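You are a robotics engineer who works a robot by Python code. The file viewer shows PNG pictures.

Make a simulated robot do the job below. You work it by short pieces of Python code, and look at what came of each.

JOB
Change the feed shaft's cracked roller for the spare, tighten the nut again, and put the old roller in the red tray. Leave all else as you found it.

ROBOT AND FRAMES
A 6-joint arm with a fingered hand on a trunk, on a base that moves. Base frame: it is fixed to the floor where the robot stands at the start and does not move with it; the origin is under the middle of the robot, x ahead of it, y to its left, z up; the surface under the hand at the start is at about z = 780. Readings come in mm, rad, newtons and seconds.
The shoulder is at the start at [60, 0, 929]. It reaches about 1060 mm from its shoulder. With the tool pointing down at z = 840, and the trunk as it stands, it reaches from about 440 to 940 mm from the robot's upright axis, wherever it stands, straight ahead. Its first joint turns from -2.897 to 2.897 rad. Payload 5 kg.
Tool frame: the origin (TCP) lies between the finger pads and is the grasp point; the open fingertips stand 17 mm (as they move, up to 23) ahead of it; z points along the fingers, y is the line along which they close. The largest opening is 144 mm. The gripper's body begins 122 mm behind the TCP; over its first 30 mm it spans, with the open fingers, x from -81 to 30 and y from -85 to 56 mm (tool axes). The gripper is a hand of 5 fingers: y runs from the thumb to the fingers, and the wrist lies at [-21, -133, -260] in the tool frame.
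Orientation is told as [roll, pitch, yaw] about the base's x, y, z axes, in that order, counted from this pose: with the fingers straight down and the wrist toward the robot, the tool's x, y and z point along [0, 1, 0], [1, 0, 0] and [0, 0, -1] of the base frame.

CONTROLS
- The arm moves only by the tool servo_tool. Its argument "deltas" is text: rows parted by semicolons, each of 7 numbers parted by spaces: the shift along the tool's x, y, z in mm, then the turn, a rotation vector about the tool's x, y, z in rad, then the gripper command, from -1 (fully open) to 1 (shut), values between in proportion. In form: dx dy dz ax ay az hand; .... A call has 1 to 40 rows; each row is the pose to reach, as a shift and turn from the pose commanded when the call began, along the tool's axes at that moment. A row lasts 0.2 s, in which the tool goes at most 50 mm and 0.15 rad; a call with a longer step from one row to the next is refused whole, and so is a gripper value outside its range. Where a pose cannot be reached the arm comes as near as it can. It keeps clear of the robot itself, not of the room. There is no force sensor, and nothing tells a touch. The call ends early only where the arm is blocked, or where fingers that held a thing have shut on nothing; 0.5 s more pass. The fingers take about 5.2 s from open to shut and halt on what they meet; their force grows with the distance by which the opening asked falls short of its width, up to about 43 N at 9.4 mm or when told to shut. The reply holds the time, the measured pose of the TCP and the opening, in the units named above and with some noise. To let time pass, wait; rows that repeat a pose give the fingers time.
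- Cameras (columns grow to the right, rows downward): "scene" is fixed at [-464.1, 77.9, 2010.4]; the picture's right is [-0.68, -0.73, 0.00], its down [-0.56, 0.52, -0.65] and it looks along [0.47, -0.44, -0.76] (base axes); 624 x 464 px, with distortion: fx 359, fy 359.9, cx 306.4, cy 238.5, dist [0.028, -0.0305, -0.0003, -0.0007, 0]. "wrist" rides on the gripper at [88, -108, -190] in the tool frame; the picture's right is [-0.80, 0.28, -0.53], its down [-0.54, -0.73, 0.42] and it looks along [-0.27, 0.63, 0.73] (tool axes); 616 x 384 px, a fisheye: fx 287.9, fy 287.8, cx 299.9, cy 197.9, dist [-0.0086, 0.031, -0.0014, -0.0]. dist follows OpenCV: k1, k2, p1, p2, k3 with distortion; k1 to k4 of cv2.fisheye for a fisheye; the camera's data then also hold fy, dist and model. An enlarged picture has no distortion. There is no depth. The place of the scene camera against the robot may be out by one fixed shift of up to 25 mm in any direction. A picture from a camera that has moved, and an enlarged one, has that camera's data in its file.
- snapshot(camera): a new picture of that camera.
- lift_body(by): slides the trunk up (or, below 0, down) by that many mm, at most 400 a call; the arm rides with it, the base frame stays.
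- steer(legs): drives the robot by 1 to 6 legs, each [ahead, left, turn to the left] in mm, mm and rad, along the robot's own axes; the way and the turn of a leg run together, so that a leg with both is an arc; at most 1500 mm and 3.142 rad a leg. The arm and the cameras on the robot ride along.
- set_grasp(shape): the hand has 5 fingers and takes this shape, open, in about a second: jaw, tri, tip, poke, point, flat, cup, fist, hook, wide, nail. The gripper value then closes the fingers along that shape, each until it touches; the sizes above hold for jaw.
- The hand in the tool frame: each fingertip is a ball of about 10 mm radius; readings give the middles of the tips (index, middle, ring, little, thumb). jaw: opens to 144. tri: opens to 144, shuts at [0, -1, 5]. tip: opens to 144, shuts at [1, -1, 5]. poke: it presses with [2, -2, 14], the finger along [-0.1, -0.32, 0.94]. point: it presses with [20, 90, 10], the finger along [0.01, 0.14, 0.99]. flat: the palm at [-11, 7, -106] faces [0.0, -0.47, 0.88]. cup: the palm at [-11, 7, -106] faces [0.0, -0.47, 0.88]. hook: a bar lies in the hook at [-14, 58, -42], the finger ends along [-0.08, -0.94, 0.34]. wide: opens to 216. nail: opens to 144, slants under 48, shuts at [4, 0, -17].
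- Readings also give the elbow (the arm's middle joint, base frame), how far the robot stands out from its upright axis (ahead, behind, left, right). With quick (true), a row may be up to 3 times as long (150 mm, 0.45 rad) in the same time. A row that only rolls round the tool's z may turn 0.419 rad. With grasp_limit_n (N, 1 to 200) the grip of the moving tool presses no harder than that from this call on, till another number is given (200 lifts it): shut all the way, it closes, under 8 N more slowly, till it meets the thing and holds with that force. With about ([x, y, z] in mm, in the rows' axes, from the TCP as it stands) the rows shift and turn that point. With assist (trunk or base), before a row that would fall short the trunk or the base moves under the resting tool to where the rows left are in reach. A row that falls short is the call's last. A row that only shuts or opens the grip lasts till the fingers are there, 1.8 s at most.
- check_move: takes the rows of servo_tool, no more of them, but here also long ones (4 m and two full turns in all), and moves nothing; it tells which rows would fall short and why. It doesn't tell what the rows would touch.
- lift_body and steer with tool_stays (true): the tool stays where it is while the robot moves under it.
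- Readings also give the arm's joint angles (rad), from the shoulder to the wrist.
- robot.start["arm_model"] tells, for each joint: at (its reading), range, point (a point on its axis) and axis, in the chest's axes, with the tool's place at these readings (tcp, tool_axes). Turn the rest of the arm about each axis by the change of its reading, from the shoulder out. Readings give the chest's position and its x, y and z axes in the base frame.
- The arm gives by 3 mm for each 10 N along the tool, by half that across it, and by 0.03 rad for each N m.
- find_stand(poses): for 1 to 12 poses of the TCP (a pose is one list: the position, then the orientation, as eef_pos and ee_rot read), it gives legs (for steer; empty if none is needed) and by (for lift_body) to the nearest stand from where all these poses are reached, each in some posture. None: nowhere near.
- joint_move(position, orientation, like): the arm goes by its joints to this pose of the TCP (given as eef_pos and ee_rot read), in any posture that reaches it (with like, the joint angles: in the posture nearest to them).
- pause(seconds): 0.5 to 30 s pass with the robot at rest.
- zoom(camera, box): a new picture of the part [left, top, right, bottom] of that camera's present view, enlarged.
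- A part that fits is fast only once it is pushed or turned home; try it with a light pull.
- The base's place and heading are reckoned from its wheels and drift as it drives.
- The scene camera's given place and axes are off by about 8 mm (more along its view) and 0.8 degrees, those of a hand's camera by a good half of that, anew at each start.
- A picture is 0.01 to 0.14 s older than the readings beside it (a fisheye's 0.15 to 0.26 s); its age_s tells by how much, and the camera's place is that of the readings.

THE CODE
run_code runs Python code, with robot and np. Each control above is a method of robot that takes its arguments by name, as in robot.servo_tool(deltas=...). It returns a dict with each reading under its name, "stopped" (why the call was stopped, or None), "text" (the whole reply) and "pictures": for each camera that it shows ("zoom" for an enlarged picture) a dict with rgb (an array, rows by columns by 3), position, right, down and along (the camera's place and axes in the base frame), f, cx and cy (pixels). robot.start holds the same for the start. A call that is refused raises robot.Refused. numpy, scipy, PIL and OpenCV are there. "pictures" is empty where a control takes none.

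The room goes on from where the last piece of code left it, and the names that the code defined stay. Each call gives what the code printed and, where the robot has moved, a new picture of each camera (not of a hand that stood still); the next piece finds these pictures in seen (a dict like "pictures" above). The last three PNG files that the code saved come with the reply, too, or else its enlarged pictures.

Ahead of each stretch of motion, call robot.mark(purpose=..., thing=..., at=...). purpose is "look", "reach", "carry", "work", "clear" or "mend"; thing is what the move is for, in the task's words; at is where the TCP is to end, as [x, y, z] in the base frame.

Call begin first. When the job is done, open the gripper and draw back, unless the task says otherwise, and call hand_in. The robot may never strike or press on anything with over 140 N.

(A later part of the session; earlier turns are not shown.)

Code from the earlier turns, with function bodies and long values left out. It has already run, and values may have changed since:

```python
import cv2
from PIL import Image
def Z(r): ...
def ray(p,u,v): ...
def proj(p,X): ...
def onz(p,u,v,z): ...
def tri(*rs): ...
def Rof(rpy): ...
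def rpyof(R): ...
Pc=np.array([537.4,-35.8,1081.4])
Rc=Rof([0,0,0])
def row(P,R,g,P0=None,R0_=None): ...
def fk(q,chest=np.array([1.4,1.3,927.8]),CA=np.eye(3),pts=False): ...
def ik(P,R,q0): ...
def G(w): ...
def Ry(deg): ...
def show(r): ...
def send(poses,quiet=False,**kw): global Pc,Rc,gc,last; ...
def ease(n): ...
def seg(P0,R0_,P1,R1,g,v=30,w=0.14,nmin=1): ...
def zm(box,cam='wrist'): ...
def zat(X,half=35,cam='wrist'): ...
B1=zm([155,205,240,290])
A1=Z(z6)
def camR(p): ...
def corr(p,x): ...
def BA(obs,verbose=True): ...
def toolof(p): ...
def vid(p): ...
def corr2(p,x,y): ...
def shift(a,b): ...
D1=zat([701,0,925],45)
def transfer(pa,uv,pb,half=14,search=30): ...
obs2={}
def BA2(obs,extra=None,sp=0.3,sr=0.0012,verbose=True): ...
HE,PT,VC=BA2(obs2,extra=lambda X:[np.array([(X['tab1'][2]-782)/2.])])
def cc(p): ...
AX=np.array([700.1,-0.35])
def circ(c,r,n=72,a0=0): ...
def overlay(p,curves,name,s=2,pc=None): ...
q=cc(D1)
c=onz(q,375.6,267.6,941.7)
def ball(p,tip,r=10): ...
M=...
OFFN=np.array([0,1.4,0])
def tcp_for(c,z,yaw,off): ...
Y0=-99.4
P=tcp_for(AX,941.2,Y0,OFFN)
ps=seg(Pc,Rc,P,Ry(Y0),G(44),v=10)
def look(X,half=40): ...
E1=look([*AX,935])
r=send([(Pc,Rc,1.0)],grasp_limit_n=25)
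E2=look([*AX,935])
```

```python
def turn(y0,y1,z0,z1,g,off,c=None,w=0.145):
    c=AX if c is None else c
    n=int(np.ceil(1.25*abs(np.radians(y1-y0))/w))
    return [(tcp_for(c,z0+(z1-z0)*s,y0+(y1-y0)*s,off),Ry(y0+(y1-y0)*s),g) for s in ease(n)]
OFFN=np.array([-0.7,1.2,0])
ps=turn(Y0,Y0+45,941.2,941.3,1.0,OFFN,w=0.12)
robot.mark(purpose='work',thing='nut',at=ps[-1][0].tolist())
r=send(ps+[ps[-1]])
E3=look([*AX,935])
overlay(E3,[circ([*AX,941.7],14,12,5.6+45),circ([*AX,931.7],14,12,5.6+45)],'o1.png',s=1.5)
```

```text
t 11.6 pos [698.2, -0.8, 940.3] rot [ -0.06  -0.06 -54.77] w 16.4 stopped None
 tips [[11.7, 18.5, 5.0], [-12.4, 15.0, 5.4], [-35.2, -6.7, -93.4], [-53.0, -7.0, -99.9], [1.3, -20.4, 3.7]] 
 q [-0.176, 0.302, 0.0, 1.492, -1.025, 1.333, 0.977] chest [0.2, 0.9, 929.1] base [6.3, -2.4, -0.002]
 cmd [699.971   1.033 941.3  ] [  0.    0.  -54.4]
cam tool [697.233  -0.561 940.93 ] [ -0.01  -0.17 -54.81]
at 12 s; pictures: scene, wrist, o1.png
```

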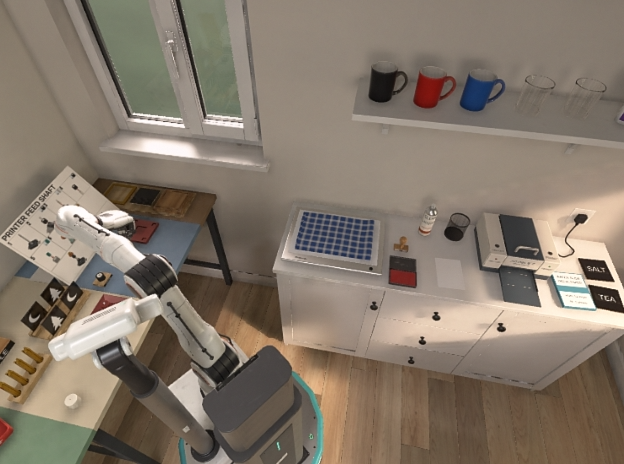

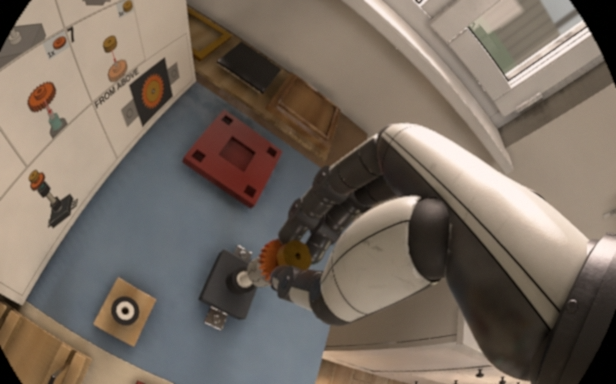

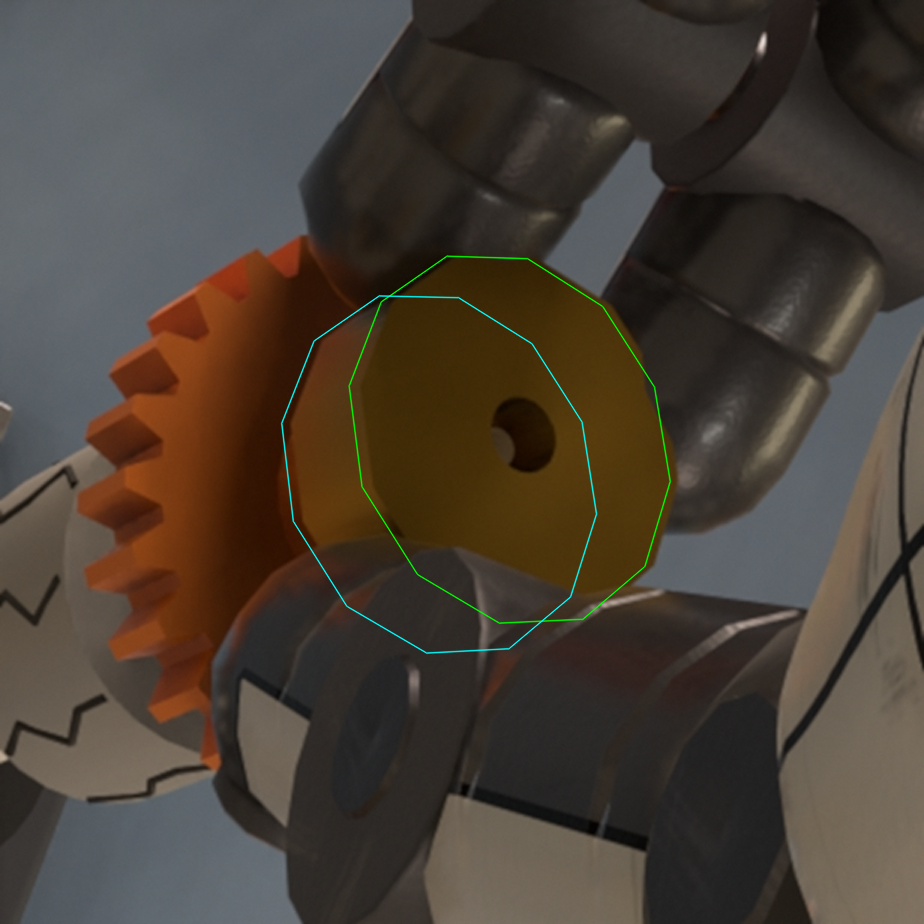

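```python
from scipy.ndimage import map_coordinates, gaussian_filter
from scipy.optimize import minimize
def bright(p,g=0.6):
    q=dict(p);q['rgb']=(255*(p['rgb']/255.)**g).astype(np.uint8);return q
def feat(p):
    im=gaussian_filter(p['rgb'].astype(float),(1,1,0));return np.log(im+12)
def edge_score(F,q,curves,cap=0.25):
    tot=0
    for c in curves:
        uv=proj(q,c);m=(uv[1:]+uv[:-1])/2;t=uv[1:]-uv[:-1];L=np.linalg.norm(t,axis=1);t/=L[:,None];n=np.c_[-t[:,1],t[:,0]]
        a=m+1.5*n;b=m-1.5*n
        d=np.stack([map_coordinates(F[...,k],a.T[::-1],order=1,mode='nearest')-map_coordinates(F[...,k],b.T[::-1],order=1,mode='nearest') for k in range(3)],1)
        tot+=np.tanh(np.linalg.norm(d,axis=1)/cap).sum()
    return tot
def poly(c,r,n,a0,sub=10):
    V=circ(c,r,n,a0);return np.vstack([V[i]+(V[i+1]-V[i])*s for i in range(n) for s in np.arange(sub)/sub]+[V[-1]])
def fitnut(p,uv,z):
    F=feat(p);q=cc(p);c0=onz(q,*uv,z);best=None
    for a in range(0,30,6):
        f=lambda x:-edge_score(F,q,[poly([x[0],x[1],z],13.9,12,x[2]*4),circ([x[0],x[1],z],2.7,30)],0.6)
        x0=np.r_[c0[:2],a/4];s=minimize(f,x0,method='Nelder-Mead',options=dict(initial_simplex=np.vstack([x0,x0+0.2*np.eye(3)]),xatol=.01,fatol=.01))
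        if best is None or s.fun<best.fun: best=s
    return best.x[:2],(best.x[2]*4)%30,-best.fun
for p,uv in ((D1,(375.6,267.6)),(E1,(504/1.5,440/1.5)),(E2,(510/1.5,431/1.5)),(E3,(523/1.5,435/1.5))):
    f=fitnut(p,uv,941.7);print(f)
overlay(bright(E3),[circ([*f[0],941.7],13.9,12,f[1])],'o1.png',s=1.5)
```

```text
(array([700.151,  -0.331]), np.float64(5.778521462508833), np.float64(114.4872150998346))
(array([700.922,   0.435]), np.float64(5.860711349495183), np.float64(113.88952316930846))
(array([700.963,  -0.4  ]), np.float64(5.719462823215196), np.float64(90.75154537729496))
(array([699.826,  -1.143]), np.float64(21.368144413988553), np.float64(92.45844059704493))
at 12 s; pictures: o1.png
```

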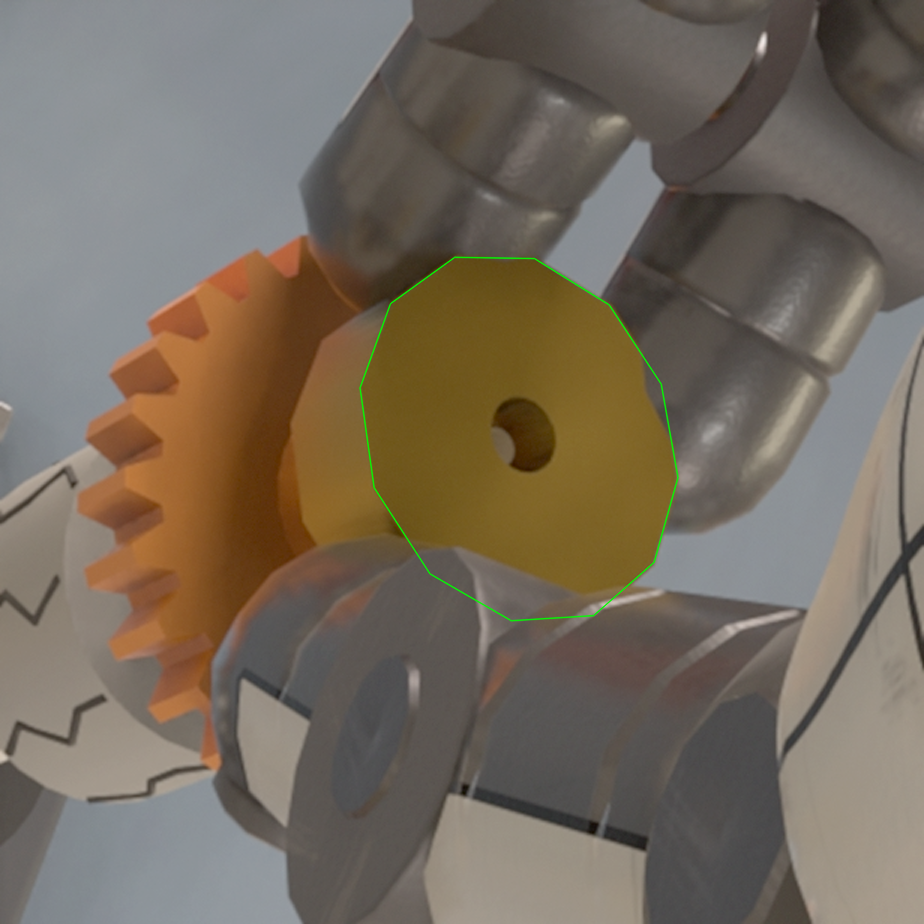

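```python
OFFN=np.array([0.3,1.0,0])
ps=turn(Y0+45,Y0+180,941.3,942.0,1.0,OFFN)
robot.mark(purpose='work',thing='nut',at=ps[-1][0].tolist())
r=send(ps+[ps[-1]])
E4=look([*AX,935]);
u,v=proj(cc(E4),[*AX,942.5]);print(u,v)
F1=zat([700,0,800],50);F2=zat([868,-95,793],45);F3=zat([731,133,805],35)
Image.fromarray(np.vstack([np.hstack([E4['rgb'],F1['rgb']]),np.hstack([F2['rgb'],F3['rgb']])])).save('o1.png')
```

```text
t 16.8 pos [700.8, -1.6, 942.0] rot [ 0.23  0.11 80.56] w 16.0 stopped None
 tips [[13.2, 18.0, 5.1], [-13.4, 16.4, 5.0], [-35.2, -6.7, -93.4], [-53.0, -7.0, -99.9], [-0.7, -18.9, 3.7]] 
 q [0.211, 0.632, 0.0, 1.005, 0.047, 1.876, -2.244] chest [0.9, 0.7, 929.1] base [6.3, -2.4, -0.002]
 cmd [700.233  -1.386 942.   ] [ 0.   0.  80.6]
cam tool [702.61   -2.374 941.787] [ 0.22 -0.02 80.54]
347.1038370849877 287.3106809004907
at 17 s; pictures: scene, wrist, o1.png
```

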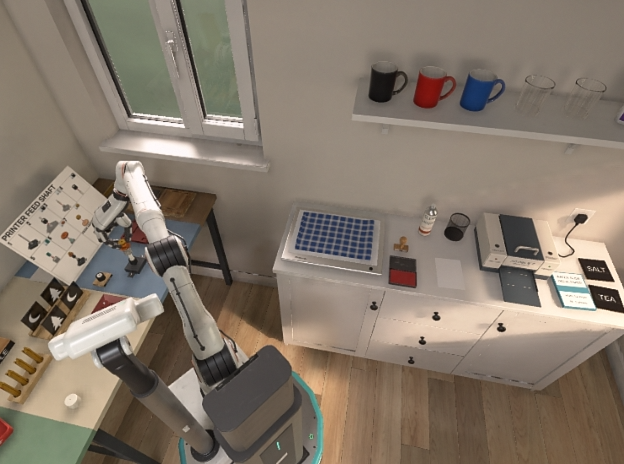

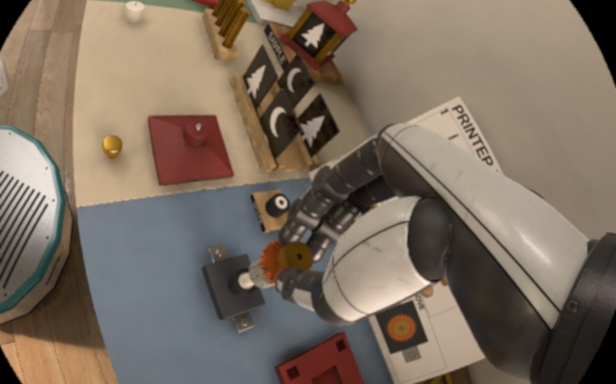

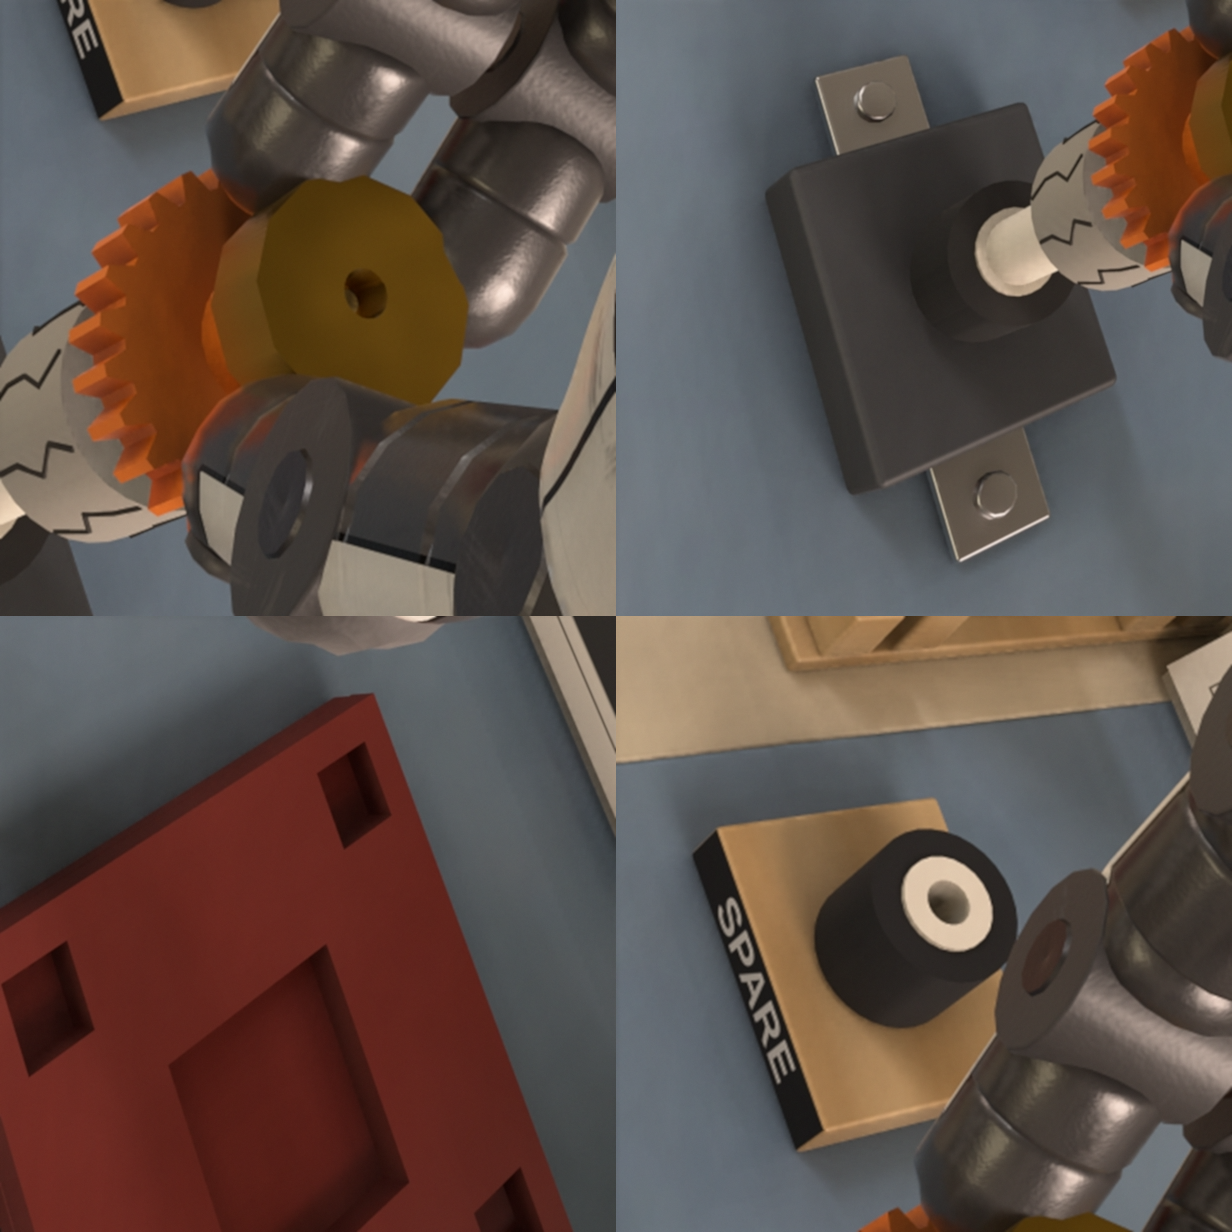

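```python
o=616
obs2['screwL'].append((F1,877-o,101));obs2['screwR'].append((F1,997-o,492.5))
obs2['tab1'].append((F1,907-o,56));obs2['tab2'].append((F1,816-o,77))
obs2['pl1'].append((F2,327,945-o));obs2['pl4'].append((F2,170,1067-o));obs2['pl2'].append((F2,409,1182-o))
obs2['plA'].append((F2,365,743-o));obs2['plB'].append((F2,2,987-o))
obs2['spare'].append((F3,948.5-o,902.5-o));obs2['blk4'].append((F3,717-o,830-o));obs2['blk1'].append((F3,936-o,799-o));obs2['blk3'].append((F3,823-o,1131-o))
HE,PT,VC=BA2(obs2,sp=0.7,extra=lambda X:[np.array([(X['tab1'][2]-782)/2.])])
```

```text
he [-1.997 -2.24   0.027] [-0.372  0.308 -0.489] [1.194 1.155 1.91 ] [0.16  0.136 0.204] cost 31.1559850668452
(429.3, 52.1, 1271.3) [ 0.132 -0.13   0.013] [-0.034  0.003  0.063]
(614.3, 121.2, 1234.7) [-0.259  0.931  0.771] [-0.134  0.031 -0.074]
(788.7, 110.4, 1161.6) [0.062 0.033 0.155] [ 0.037 -0.002 -0.045]
(598.7, -94.7, 1131.7) [-0.179  0.038 -0.224] [ 0.025  0.008 -0.014]
nut [700.837  -0.247 941.672] [0.485 0.5   1.729] [(0.1, -0.1), (-0.5, 0.2), (-0.0, -0.4)]
spare [729.804 131.609 814.452] [0.861 0.843 1.76 ] [(-0.8, 0.0), (0.3, 0.4), (-0.2, -0.2), (0.3, -0.1)]
screwL [673.616  37.978 785.011] [0.525 0.525 1.801] [(0.4, 1.1), (0.6, 0.5), (-0.4, 0.1), (0.5, -0.4)]
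tab1 [677.572  52.582 782.055] [0.56  0.558 1.772] [(-0.1, 0.2), (-0.1, -0.5), (0.2, -0.1), (-0.2, -0.3)]
tab2 [658.496  39.199 782.119] [0.533 0.532 1.785] [(0.4, -0.6), (0.8, 1.3), (-0.6, 0.4), (0.5, 0.5)]
blk1 [732.637 170.331 789.541] [1.025 0.99  1.79 ] [(0.5, -0.5), (0.0, -0.2), (-0.3, -0.2)]
blk2 [767.71  121.634 789.506] [0.908 0.894 1.792] [(-0.6, 0.2), (0.2, -1.2), (0.4, 0.4)]
blk3 [726.827  92.846 789.602] [0.727 0.72  1.784] [(-0.9, 0.7), (0.1, -0.3), (0.4, 0.8), (0.4, 0.8)]
blk4 [692.203 141.142 789.638] [0.859 0.838 1.784] [(0.9, 0.7), (-0.5, -0.3), (-0.3, -0.3), (-0.7, -0.5)]
pl1 [873.501 -71.056 794.499] [1.109 1.141 1.819] [(-0.8, -0.5), (-0.4, 0.7), (0.1, -0.3), (0.2, 0.3)]
pl2 [ 899.544 -109.647  794.467] [1.274 1.312 1.824] [(0.1, 0.4), (-0.5, 0.0), (0.2, 0.4), (0.4, 0.3)]
pl4 [834.797 -97.468 794.549] [1.002 1.03  1.819] [(0.5, -0.4), (-0.6, -0.0), (-0.1, -0.9), (-1.0, -0.1)]
plA [881.294 -29.588 794.351] [1.11  1.134 1.819] [(0.0, -0.0), (-0.6, -1.0), (0.9, -0.2), (0.1, -0.3)]
plB [793.327 -89.605 794.46 ] [0.846 0.866 1.817] [(-0.3, -0.7), (1.1, 0.2), (-0.6, -1.9), (-0.7, -0.9)]
pl3 [ 860.874 -136.08   794.486] [1.187 1.241 1.825] [(0.2, 0.1), (-0.2, 0.0)]
plC [ 941.205 -117.654  794.467] [1.469 1.514 1.827] [(-0.1, -0.1), (0.1, -0.0)]
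plD [ 852.954 -177.547  794.513] [1.275 1.323 1.825] [(0.2, 0.2), (0.3, 0.3), (-0.5, 0.2)]
screwR [728.548 -38.377 785.041] [0.575 0.587 1.807] [(-0.2, -0.3), (0.4, 1.6), (0.4, 1.1)]
at 17 s; pictures: none, as the robot has not moved
```

```python
AX=np.array([700.9,-0.25])
def rect(p,c,half=30,res=0.1,q=None):
    q=cc(p) if q is None else q
    n=int(2*half/res);g=(np.arange(n)-(n-1)/2)*res
    YY,XX=np.meshgrid(-g,-g)   # up = +x, left = +y
    X=np.c_[c[0]+XX.ravel(),c[1]+YY.ravel(),np.full(n*n,c[2])]
    uv=proj(q,X).astype(np.float32).reshape(n,n,2)
    return cv2.remap(p['rgb'],uv[...,0],uv[...,1],cv2.INTER_CUBIC)
def rings(im,rs,res=0.1):
    im=im.copy();n=im.shape[0]
    for r_ in rs: cv2.circle(im,(int((n-1)*8),)*2,int(r_/res*16),(0,255,0),1,cv2.LINE_AA,4)
    return im
ims=[rings(rect(p,[*AX,921.7]),[19,22]) for p in (A1,B1,D1,E4)]
Image.fromarray(np.vstack([np.hstack(ims[:2]),np.hstack(ims[2:])])).save('o1.png')
for p,uv in ((D1,(375.6,267.6)),(E1,(504/1.5,440/1.5)),(E2,(510/1.5,431/1.5)),(E3,(523/1.5,435/1.5)),(E4,(366,294))):
    f=fitnut(p,uv,941.7);o_=cc(p)['position'];d=np.r_[f[0],941.7]-o_;print(f,tri((o_,d/np.linalg.norm(d)),(np.r_[AX,0],np.array([0,0,1.]))))
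```

```text
(array([700.868,  -0.181]), np.float64(5.615747721270273), np.float64(114.21158564614328)) (array([700.874,  -0.228, 941.649]), [0.03, 0.03])
(array([701.656,   0.505]), np.float64(5.733870770493883), np.float64(113.06269918605612)) (array([700.872,  -0.217, 940.273]), [0.04, 0.04])
(array([701.673,  -0.344]), np.float64(5.470001511984352), np.float64(89.79566605086247)) (array([701.087,  -0.468, 941.001]), [0.29, 0.29])
(array([700.312,  -0.601]), np.float64(20.924285433547404), np.float64(91.61148971146437)) (array([700.619,  -0.232, 942.221]), [0.28, 0.28])
(array([702.169,   0.197]), np.float64(14.471178027572268), np.float64(79.91920036342479)) (array([701.066,  -0.439, 943.377]), [0.25, 0.25])
at 17 s; pictures: o1.png
```

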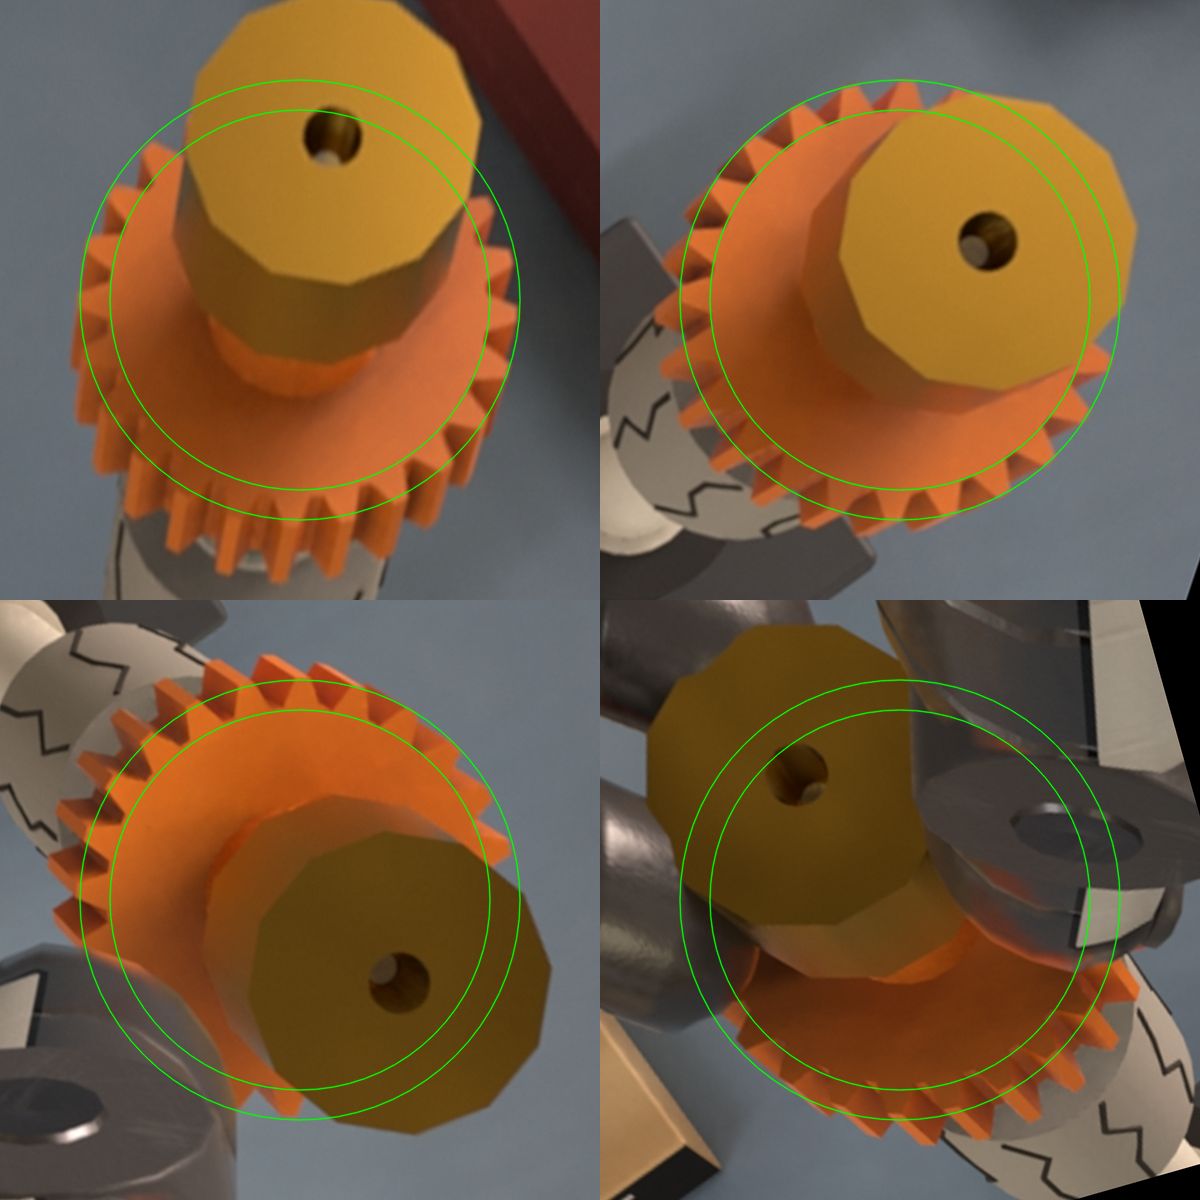

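```python
def gear_curve(c,ph,N=26,r0=19,r1=22,wt=0.12,wr=0.42,sub=3):
    P=[]
    for k in range(N):
        for da,r_ in ((-wr,r0),(-wt,r1),(wt,r1),(wr,r0)):
            a=np.radians(ph)+(k+da)*2*np.pi/N;P.append([c[0]+r_*np.cos(a),c[1]+r_*np.sin(a),c[2]])
    V=np.array(P+[P[0]]);s=(np.arange(sub)/sub)[None,:,None]
    return np.vstack([(V[:-1,None]+(V[1:]-V[:-1])[:,None]*s).reshape(-1,3),V[-1:]])
def nm(f,x0,st):
    x0=np.array(x0,float);return minimize(f,x0,method='Nelder-Mead',options=dict(initial_simplex=np.vstack([x0,x0+np.diag(st)]),xatol=.005,fatol=.01,maxfev=1500))
F=feat(D1);q=cc(D1)
for N in (24,25,26,27,28):
    b=min((nm(lambda x:-edge_score(F,q,[gear_curve([x[0],x[1],921.7],x[2],N)],.5),[*AX,a],[.2,.2,1]) for a in (0,4,8,12)),key=lambda s:s.fun);print(N,b.x,b.fun)
```

```text
24 [701.224   0.163  13.273] -121.54687258233628
25 [701.055   0.026  13.611] -86.01058304360296
26 [701.588   0.814  -4.799] -81.74726266984976
27 [701.289   0.226   5.373] -77.89174562061976
28 [701.62    0.61   -0.276] -91.47977649465702
at 17 s; pictures: none, as the robot has not moved
```

```python
F=feat(D1);q=cc(D1)
s=nm(lambda x:-edge_score(F,q,[gear_curve([x[0],x[1],921.7],x[2],24,x[3],x[4],x[5],x[6])],.5),[701.2,.16,13.3,19,22,.12,.42],[.2,.2,1,.3,.3,.03,.03]);print(s.x,s.fun)
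GP=s.x[3:]
def fitgear(p,c,phs=(0,4,8,12)):
    F=feat(p);q=cc(p)
    b=min((nm(lambda x:-edge_score(F,q,[gear_curve([x[0],x[1],c[2]],x[2],24,*GP)],.5),[c[0]+dx,c[1]+dy,a],[.2,.2,1]) for a in phs for dx,dy in ((0,0),(.7,0),(-.7,0),(0,.7),(0,-.7))),key=lambda s:s.fun)
    return b.x[:2],b.x[2]%15,-b.fun
def axz(p,X,ax=None):
    ax=AX if ax is None else ax
    o_=cc(p)['position'];d=np.array(X)-o_;d/=np.linalg.norm(d);T=tri((o_,d),(np.r_[ax,0],np.array([0,0,1.])));return round(T[0][2],2),round(float(np.cross(d[:2],ax-o_[:2])/np.linalg.norm(d[:2])),2)
for p,uv in ((A1,(464,153)),(D1,(375.6,267.6)),(E1,(504/1.5,440/1.5)),(E2,(510/1.5,431/1.5)),(E3,(523/1.5,435/1.5)),(E4,(366,294))):
    f=fitnut(p,uv,941.7);g=fitgear(p,[*AX,921.7],(13,));print(g,axz(p,[*g[0],921.7]),axz(p,[*f[0],941.7],g[0]))
overlay(bright(E4),[gear_curve([*g[0],921.7],g[1],24,*GP),circ([*f[0],941.7],13.9,12,f[1])],'o1.png',s=1.5)
```

```text
[701.232   0.175  13.28   19.055  21.929   0.131   0.387] -122.94029892570774
(array([700.152,  -0.045]), np.float64(13.265014200772558), np.float64(147.55912228157982)) (np.float64(920.72), -0.05) (np.float64(942.46), 0.06)
(array([701.231,   0.175]), np.float64(13.276483265727808), np.float64(122.94027364130608)) (np.float64(920.79), 0.02) (np.float64(942.48), 0.05)
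(array([702.131,   0.879]), np.float64(13.304147821064767), np.float64(116.70270429451931)) (np.float64(919.22), 0.07) (np.float64(942.51), 0.02)
(array([702.283,   0.215]), np.float64(12.928101903330132), np.float64(80.12744814446907)) (np.float64(919.7), -0.55) (np.float64(942.8), -0.03)
(array([700.534,  -0.069]), np.float64(14.453325912439087), np.float64(78.18568736784687)) (np.float64(921.47), 0.38) (np.float64(942.43), 0.19)
(array([701.549,  -0.501]), np.float64(12.949120990253185), np.float64(74.77379893163719)) (np.float64(922.18), 0.62) (np.float64(942.95), -0.11)
at 17 s; pictures: o1.png
```

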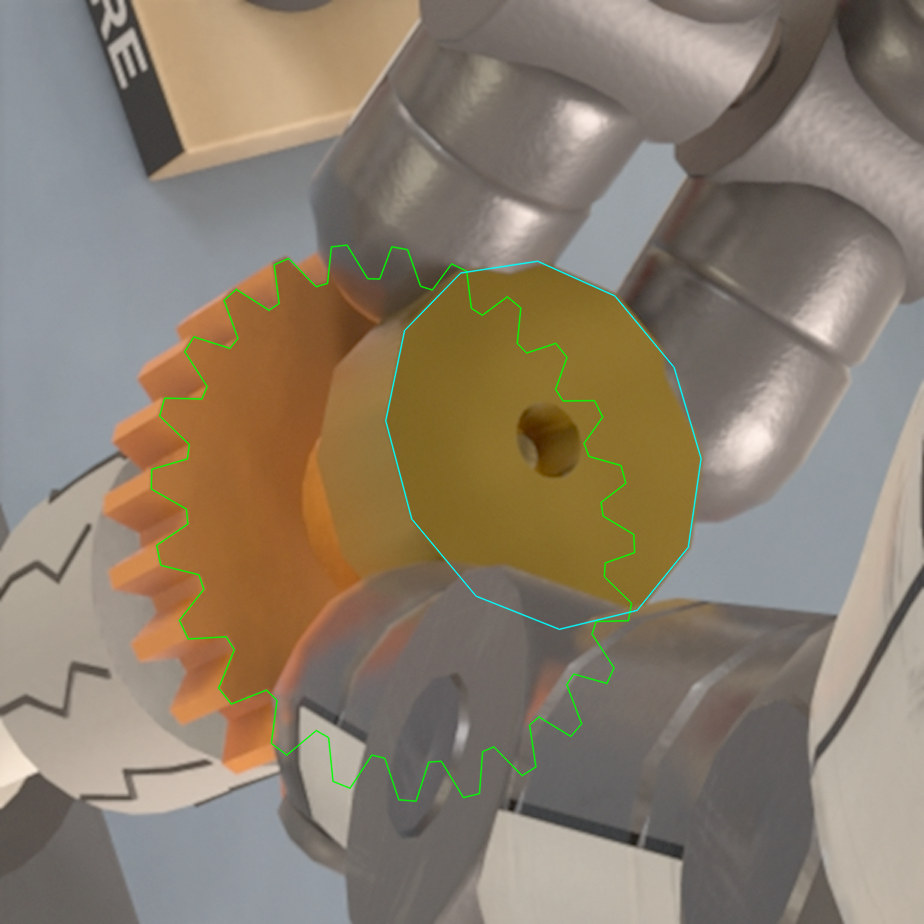

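```python
def yawc(): return float(np.degrees(rpyof(Rc)[2]))
def nutstate(zguess=942.5,save=True):
    p=look([*AX,935]);q=cc(p)
    g=fitgear(p,[*AX,920.75],(13,))
    fs=[fitnut(p,proj(q,[*g[0],zguess+dz]),941.7) for dz in (-1,0,1,2,3)];f=max(fs,key=lambda t:t[2])
    print('gear',g,'nut ang',round(f[1],1),'score',round(f[2]),'nut top',axz(p,[*f[0],941.7],g[0]))
    if save: overlay(bright(p),[gear_curve([*g[0],920.75],g[1],24,*GP),circ([*f[0],941.7],13.9,12,f[1])],'o1.png',s=1.5)
    return p,f,g
OFFN=np.array([0,1.0,0])
ps=turn(yawc(),-90.5,942.0,941.8,G(44),OFFN)
robot.mark(purpose='reach',thing='nut',at=ps[-1][0].tolist())
r=send([(Pc,Rc,G(44))]+ps)
p,f,g=nutstate(942)
```

```text
t 24.2 pos [702.2, -1.2, 942.9] rot [  0.17   0.06 -90.36] w 47.0 stopped None
 tips [[12.6, 32.5, 4.9], [-12.2, 31.7, 4.9], [-34.6, -10.3, -78.3], [-52.1, -12.1, -87.7], [-0.3, -33.7, 4.7]] 
 q [-0.209, 0.555, 0.0, 1.122, -1.272, 1.969, 1.164] chest [0.5, 1.1, 929.2] base [6.3, -2.4, -0.002]
 cmd [700.909   0.75  941.8  ] [  0.    0.  -90.5]
cam tool [700.325  -1.78  941.842] [  0.21   0.08 -90.37]
gear (array([701.089,  -2.782]), np.float64(13.159008337491525), np.float64(119.27048888050186)) nut ang 14.8 score 114 nut top (np.float64(941.9), 0.02)
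at 24 s; pictures: scene, wrist, o1.png
```

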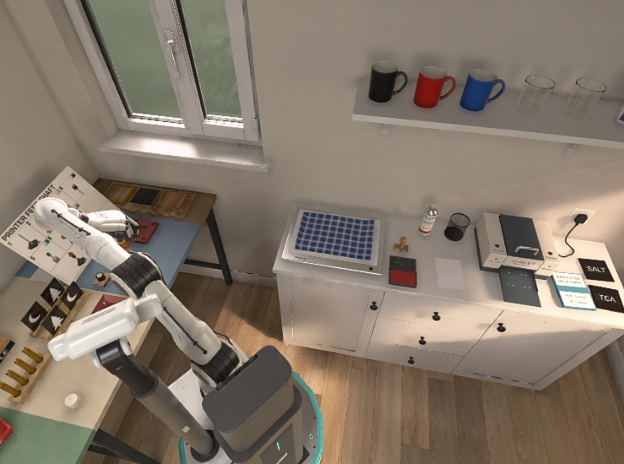

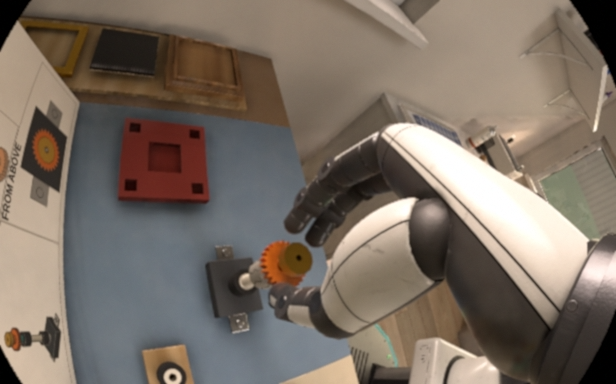

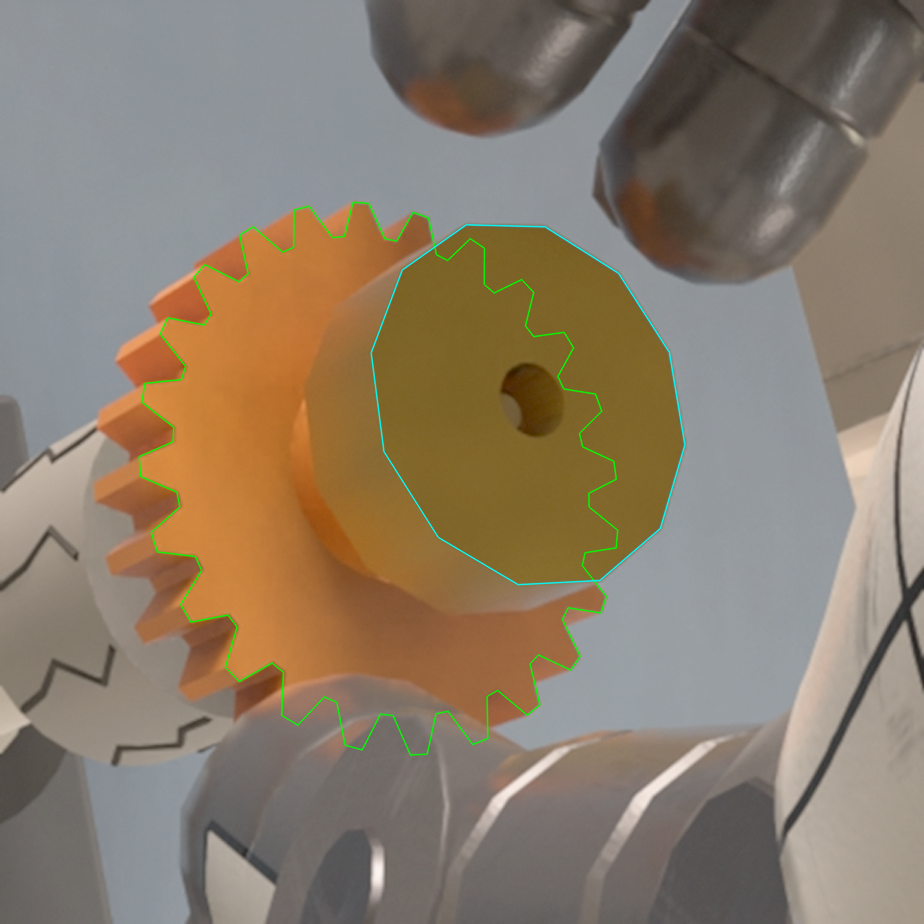

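```python
ps=turn(yawc(),92,941.8,944.3,1.0,OFFN)
robot.mark(purpose='work',thing='nut',at=ps[-1][0].tolist())
r=send([(Pc,Rc,1.0)]+ps,grasp_limit_n=15)
p,f,g=nutstate(942.5)
```

```text
t 32.0 pos [699.3, -1.1, 943.8] rot [-0.11 -0.4  91.79] w 20.6 stopped None
 tips [[12.1, 17.6, 5.5], [-12.5, 18.8, 6.5], [-35.1, -5.2, -92.8], [-53.7, -8.4, -100.0], [-0.5, -20.8, 2.6]] 
 q [0.202, 0.737, 0.0, 0.834, -0.086, 2.115, -2.485] chest [0.5, 0.8, 929.2] base [6.3, -2.4, -0.002]
 cmd [700.935  -1.249 944.3  ] [ 0.  0. 92.]
cam tool [700.076  -2.33  942.81 ] [-0.03 -0.4  91.75]
gear (array([700.599,   0.108]), np.float64(12.047715480462308), np.float64(42.9090139992562)) nut ang 16.3 score 87 nut top (np.float64(940.38), -0.4)
at 32 s; pictures: scene, wrist, o1.png
```

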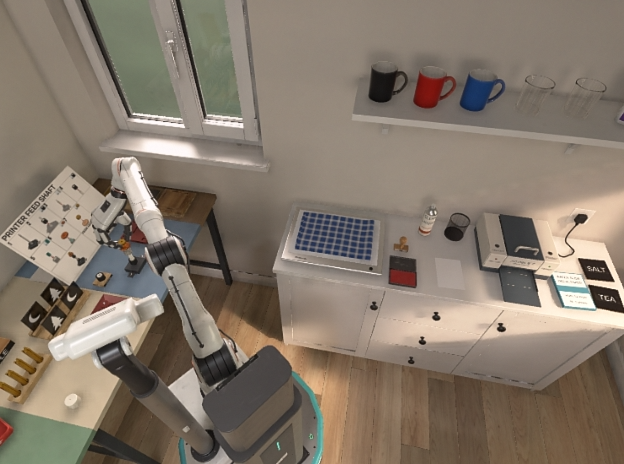

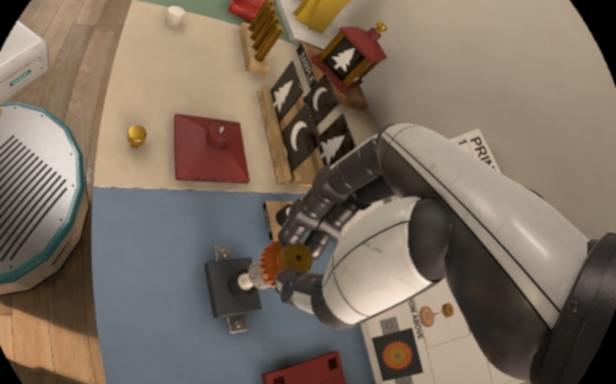

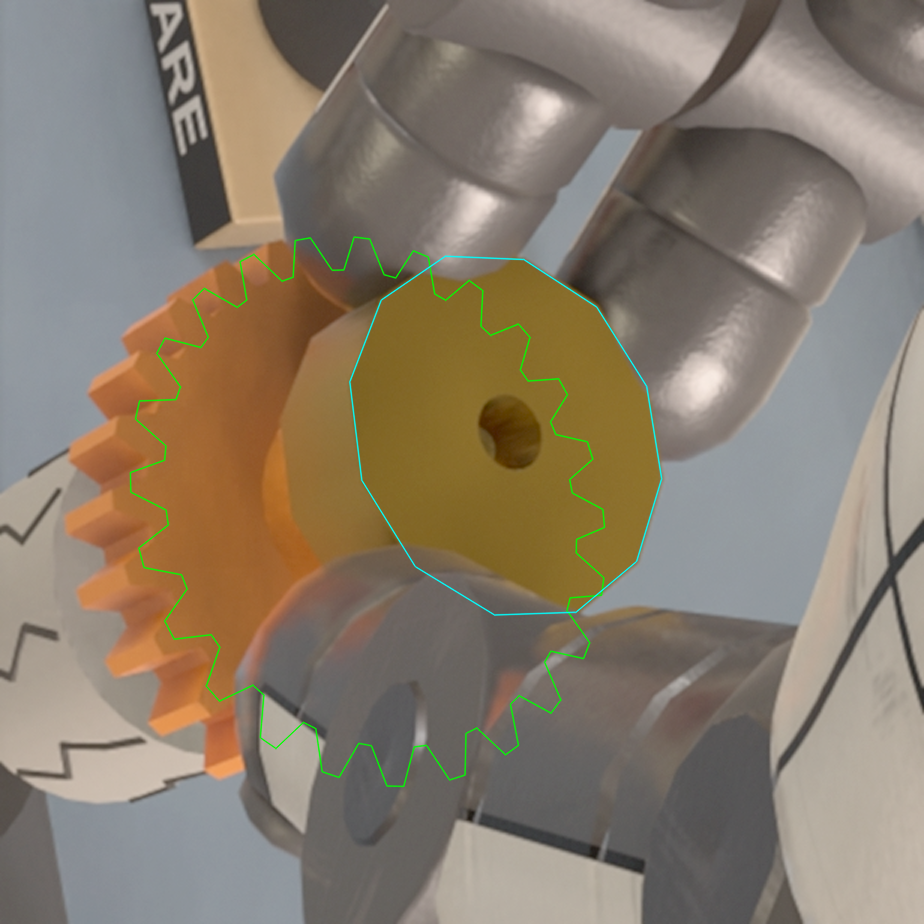

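```python
def fitgear(p,c,phs=(13,),rng=3.0):
    F=feat(p);q=cc(p)
    f=lambda x:-edge_score(F,q,[gear_curve([x[0],x[1],c[2]],x[2],24,*GP)],.5)
    cand=sorted(((f([c[0]+dx,c[1]+dy,a]),[c[0]+dx,c[1]+dy,a]) for a in phs for dx in np.arange(-rng,rng+.1,.4) for dy in np.arange(-rng,rng+.1,.4)),key=lambda t:t[0])[:6]
    b=min((nm(f,x0,[.2,.2,1]) for _,x0 in cand),key=lambda s:s.fun)
    return b.x[:2],b.x[2]%15,-b.fun
p,f,g=nutstate(942.5)
T1=zm([190,0,290,70]);Image.fromarray(T1['rgb']).save('o2.png')
T2=zm([0,395,60,464],'scene');Image.fromarray(T2['rgb']).save('o3.png')
```

```text
cam tool [700.076  -2.33  942.81 ] [-0.03 -0.4  91.75]
gear (array([699.424,  -0.729]), np.float64(0.3225772872858137), np.float64(72.27508939136074)) nut ang 16.2 score 86 nut top (np.float64(942.23), 0.02)
at 32 s; pictures: o1.png, o2.png, o3.png
```

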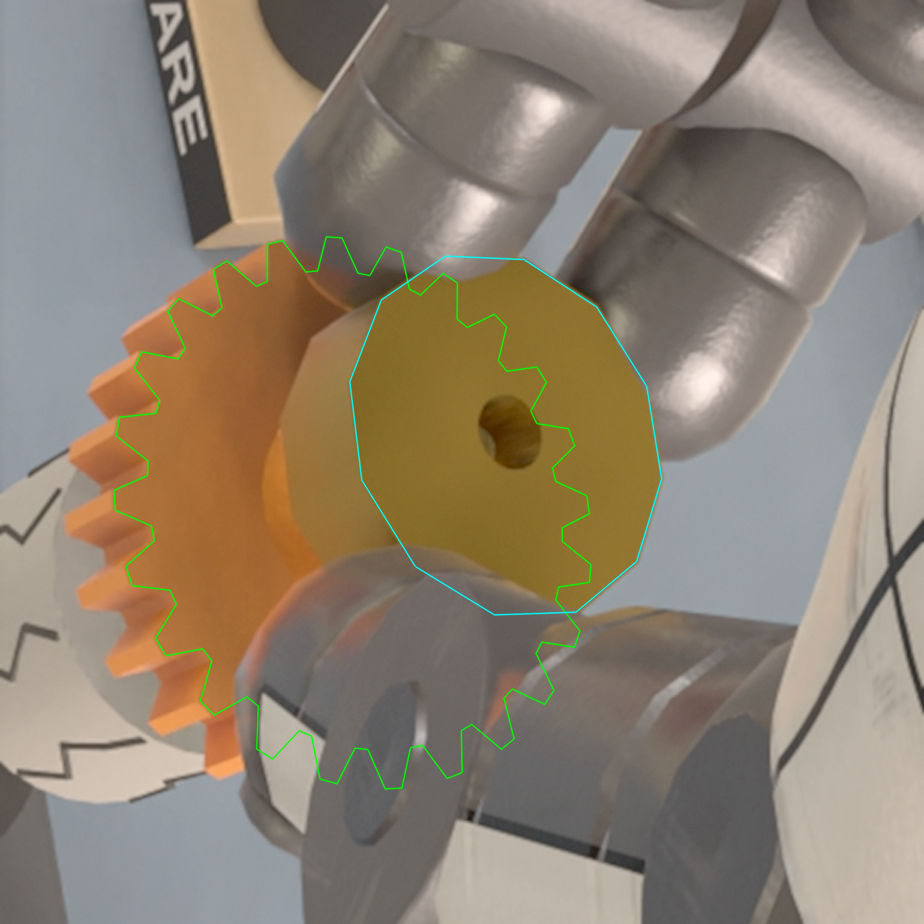

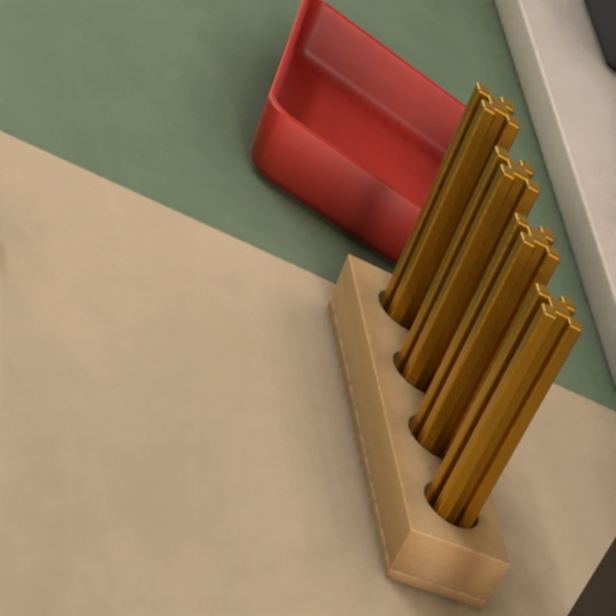

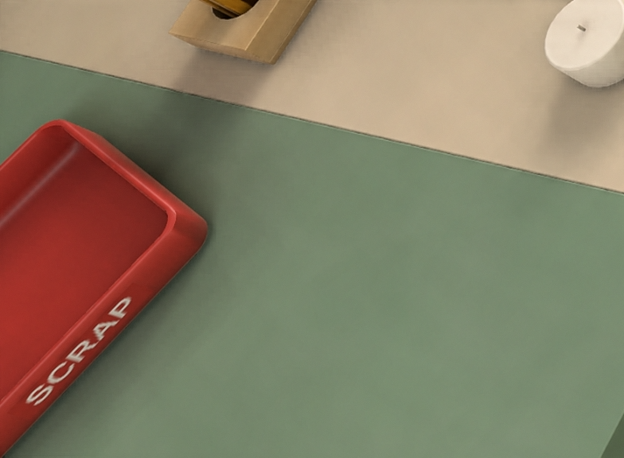

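```python
def flat_near(ang,y): 
    a=ang+15;return a+30*np.round((y-a)/30)
def unscrew_cycle(ang,ztop,yend=92):
    y0=flat_near(ang,-91)
    ps=turn(yawc(),y0,Pc[2],ztop-0.3,G(42),OFFN)
    robot.mark(purpose='reach',thing='nut',at=ps[-1][0].tolist())
    r=send([(Pc,Rc,G(42))]+ps,quiet=True)
    if r['stopped']: return r
    ps=turn(y0,yend,ztop-0.3,ztop+2.7,1.0,OFFN)
    robot.mark(purpose='work',thing='nut',at=ps[-1][0].tolist())
    return send([(Pc,Rc,1.0)]+ps)
r=unscrew_cycle(f[1],942.2)
p,f,g=nutstate(943)
```

```text
t 46.2 pos [700.1, -1.0, 942.6] rot [-0.29  0.06 91.96] w 18.1 stopped None
 tips [[13.1, 16.8, 5.5], [-13.1, 17.7, 5.4], [-34.8, -6.1, -93.3], [-52.3, -8.0, -99.9], [-0.3, -19.3, 4.4]] 
 q [0.201, 0.733, 0.0, 0.838, -0.089, 2.11, -2.487] chest [0.8, 0.7, 929.2] base [6.3, -2.4, -0.002]
 cmd [700.935  -1.249 944.9  ] [ 0.  0. 92.]
cam tool [701.359  -1.887 942.473] [-0.21 -0.08 92.09]
gear (array([697.077,  -0.554]), np.float64(10.988643966037785), np.float64(75.79456991121856)) nut ang 19.2 score 84 nut top (np.float64(945.57), 2.43)
at 46 s; pictures: scene, wrist, o1.png
```

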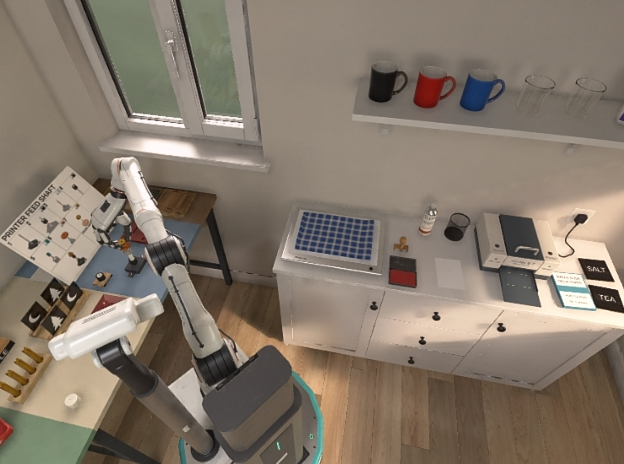

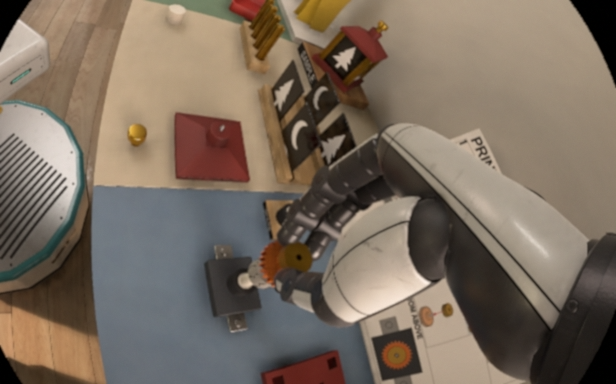

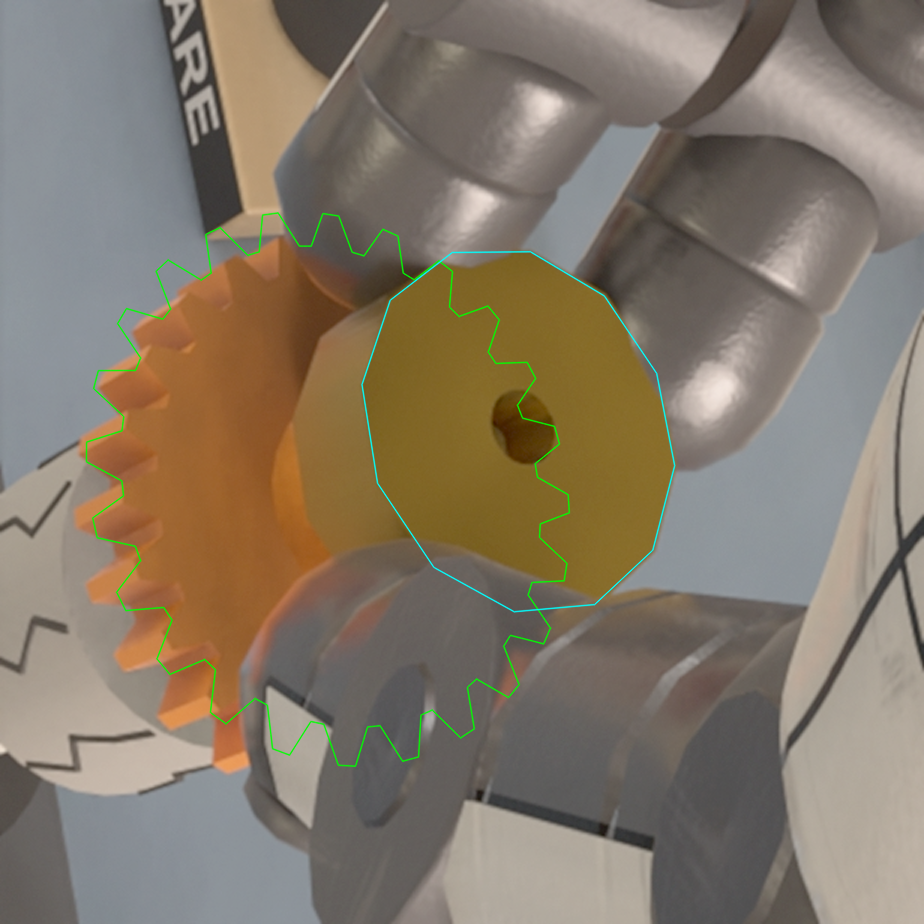

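```python
def nutstate(zguess=942.5,save=True,p=None):
    p=look([*AX,935]) if p is None else p
    q=cc(p);F=feat(p)
    cand=sorted(((-edge_score(F,q,[circ([AX[0]+dx,AX[1]+dy,zguess],13.6,72),circ([AX[0]+dx,AX[1]+dy,zguess],2.7,40)],.6),dx,dy) for dx in np.arange(-4,4.1,.25) for dy in np.arange(-4,4.1,.25)))[:3]
    f=max([fitnut(p,proj(q,[AX[0]+dx,AX[1]+dy,zguess]),941.7) for _,dx,dy in cand],key=lambda t:t[2])
    uv=proj(q,[*f[0],941.7])
    fg=lambda x:-edge_score(F,q,[gear_curve([x[0],x[1],920.75],x[2],24,*GP),gear_curve([x[0],x[1],912.75],x[2],24,*GP)],.5)
    b=min((nm(fg,[*onz(q,*uv,zz)[:2],a],[.2,.2,1]) for zz in np.arange(941.5,948,.8) for a in (12,15)),key=lambda s:s.fun)
    g=(b.x[:2],b.x[2]%15,-b.fun)
    print('gear',g,'nut ang',round(f[1],1),'score',round(f[2]),'nut top',axz(p,[*f[0],941.7],g[0]))
    if save: overlay(bright(p),[gear_curve([*g[0],920.75],g[1],24,*GP),circ([*f[0],941.7],13.9,12,f[1])],'o1.png',s=1.5)
    return p,f,g
nutstate(941.7,False,D1)
p,f,g=nutstate(942.6,False)
r=unscrew_cycle(f[1],942.6)
p,f,g=nutstate(943)
```

```text
gear (array([700.945,  -0.299]), np.float64(13.426643847885302), np.float64(215.0541411418192)) nut ang 5.6 score 114 nut top (np.float64(941.64), 0.13)
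cam tool [701.359  -1.887 942.473] [-0.21 -0.08 92.09]
gear (array([700.386,  -0.34 ]), np.float64(0.21812929378138612), np.float64(167.77074334503482)) nut ang 19.1 score 85 nut top (np.float64(942.65), -0.05)
t 60.5 pos [698.9, -0.6, 943.4] rot [ 0.   -0.06 92.07] w 18.4 stopped None
 tips [[13.2, 17.2, 5.4], [-12.8, 17.5, 5.3], [-36.1, -6.0, -93.2], [-53.1, -8.3, -100.2], [1.0, -20.4, 3.6]] 
 q [0.201, 0.74, 0.0, 0.824, -0.096, 2.126, -2.491] chest [0.6, 0.8, 929.1] base [6.3, -2.4, -0.002]
 cmd [700.935  -1.249 945.3  ] [ 0.  0. 92.]
cam tool [701.963  -2.499 944.044] [ 0.05 -0.17 92.09]
gear (array([701.494,  -0.813]), np.float64(13.6536388194674), np.float64(160.27597811344938)) nut ang 17.0 score 79 nut top (np.float64(943.22), 0.03)
at 60 s; pictures: scene, wrist, o1.png
```

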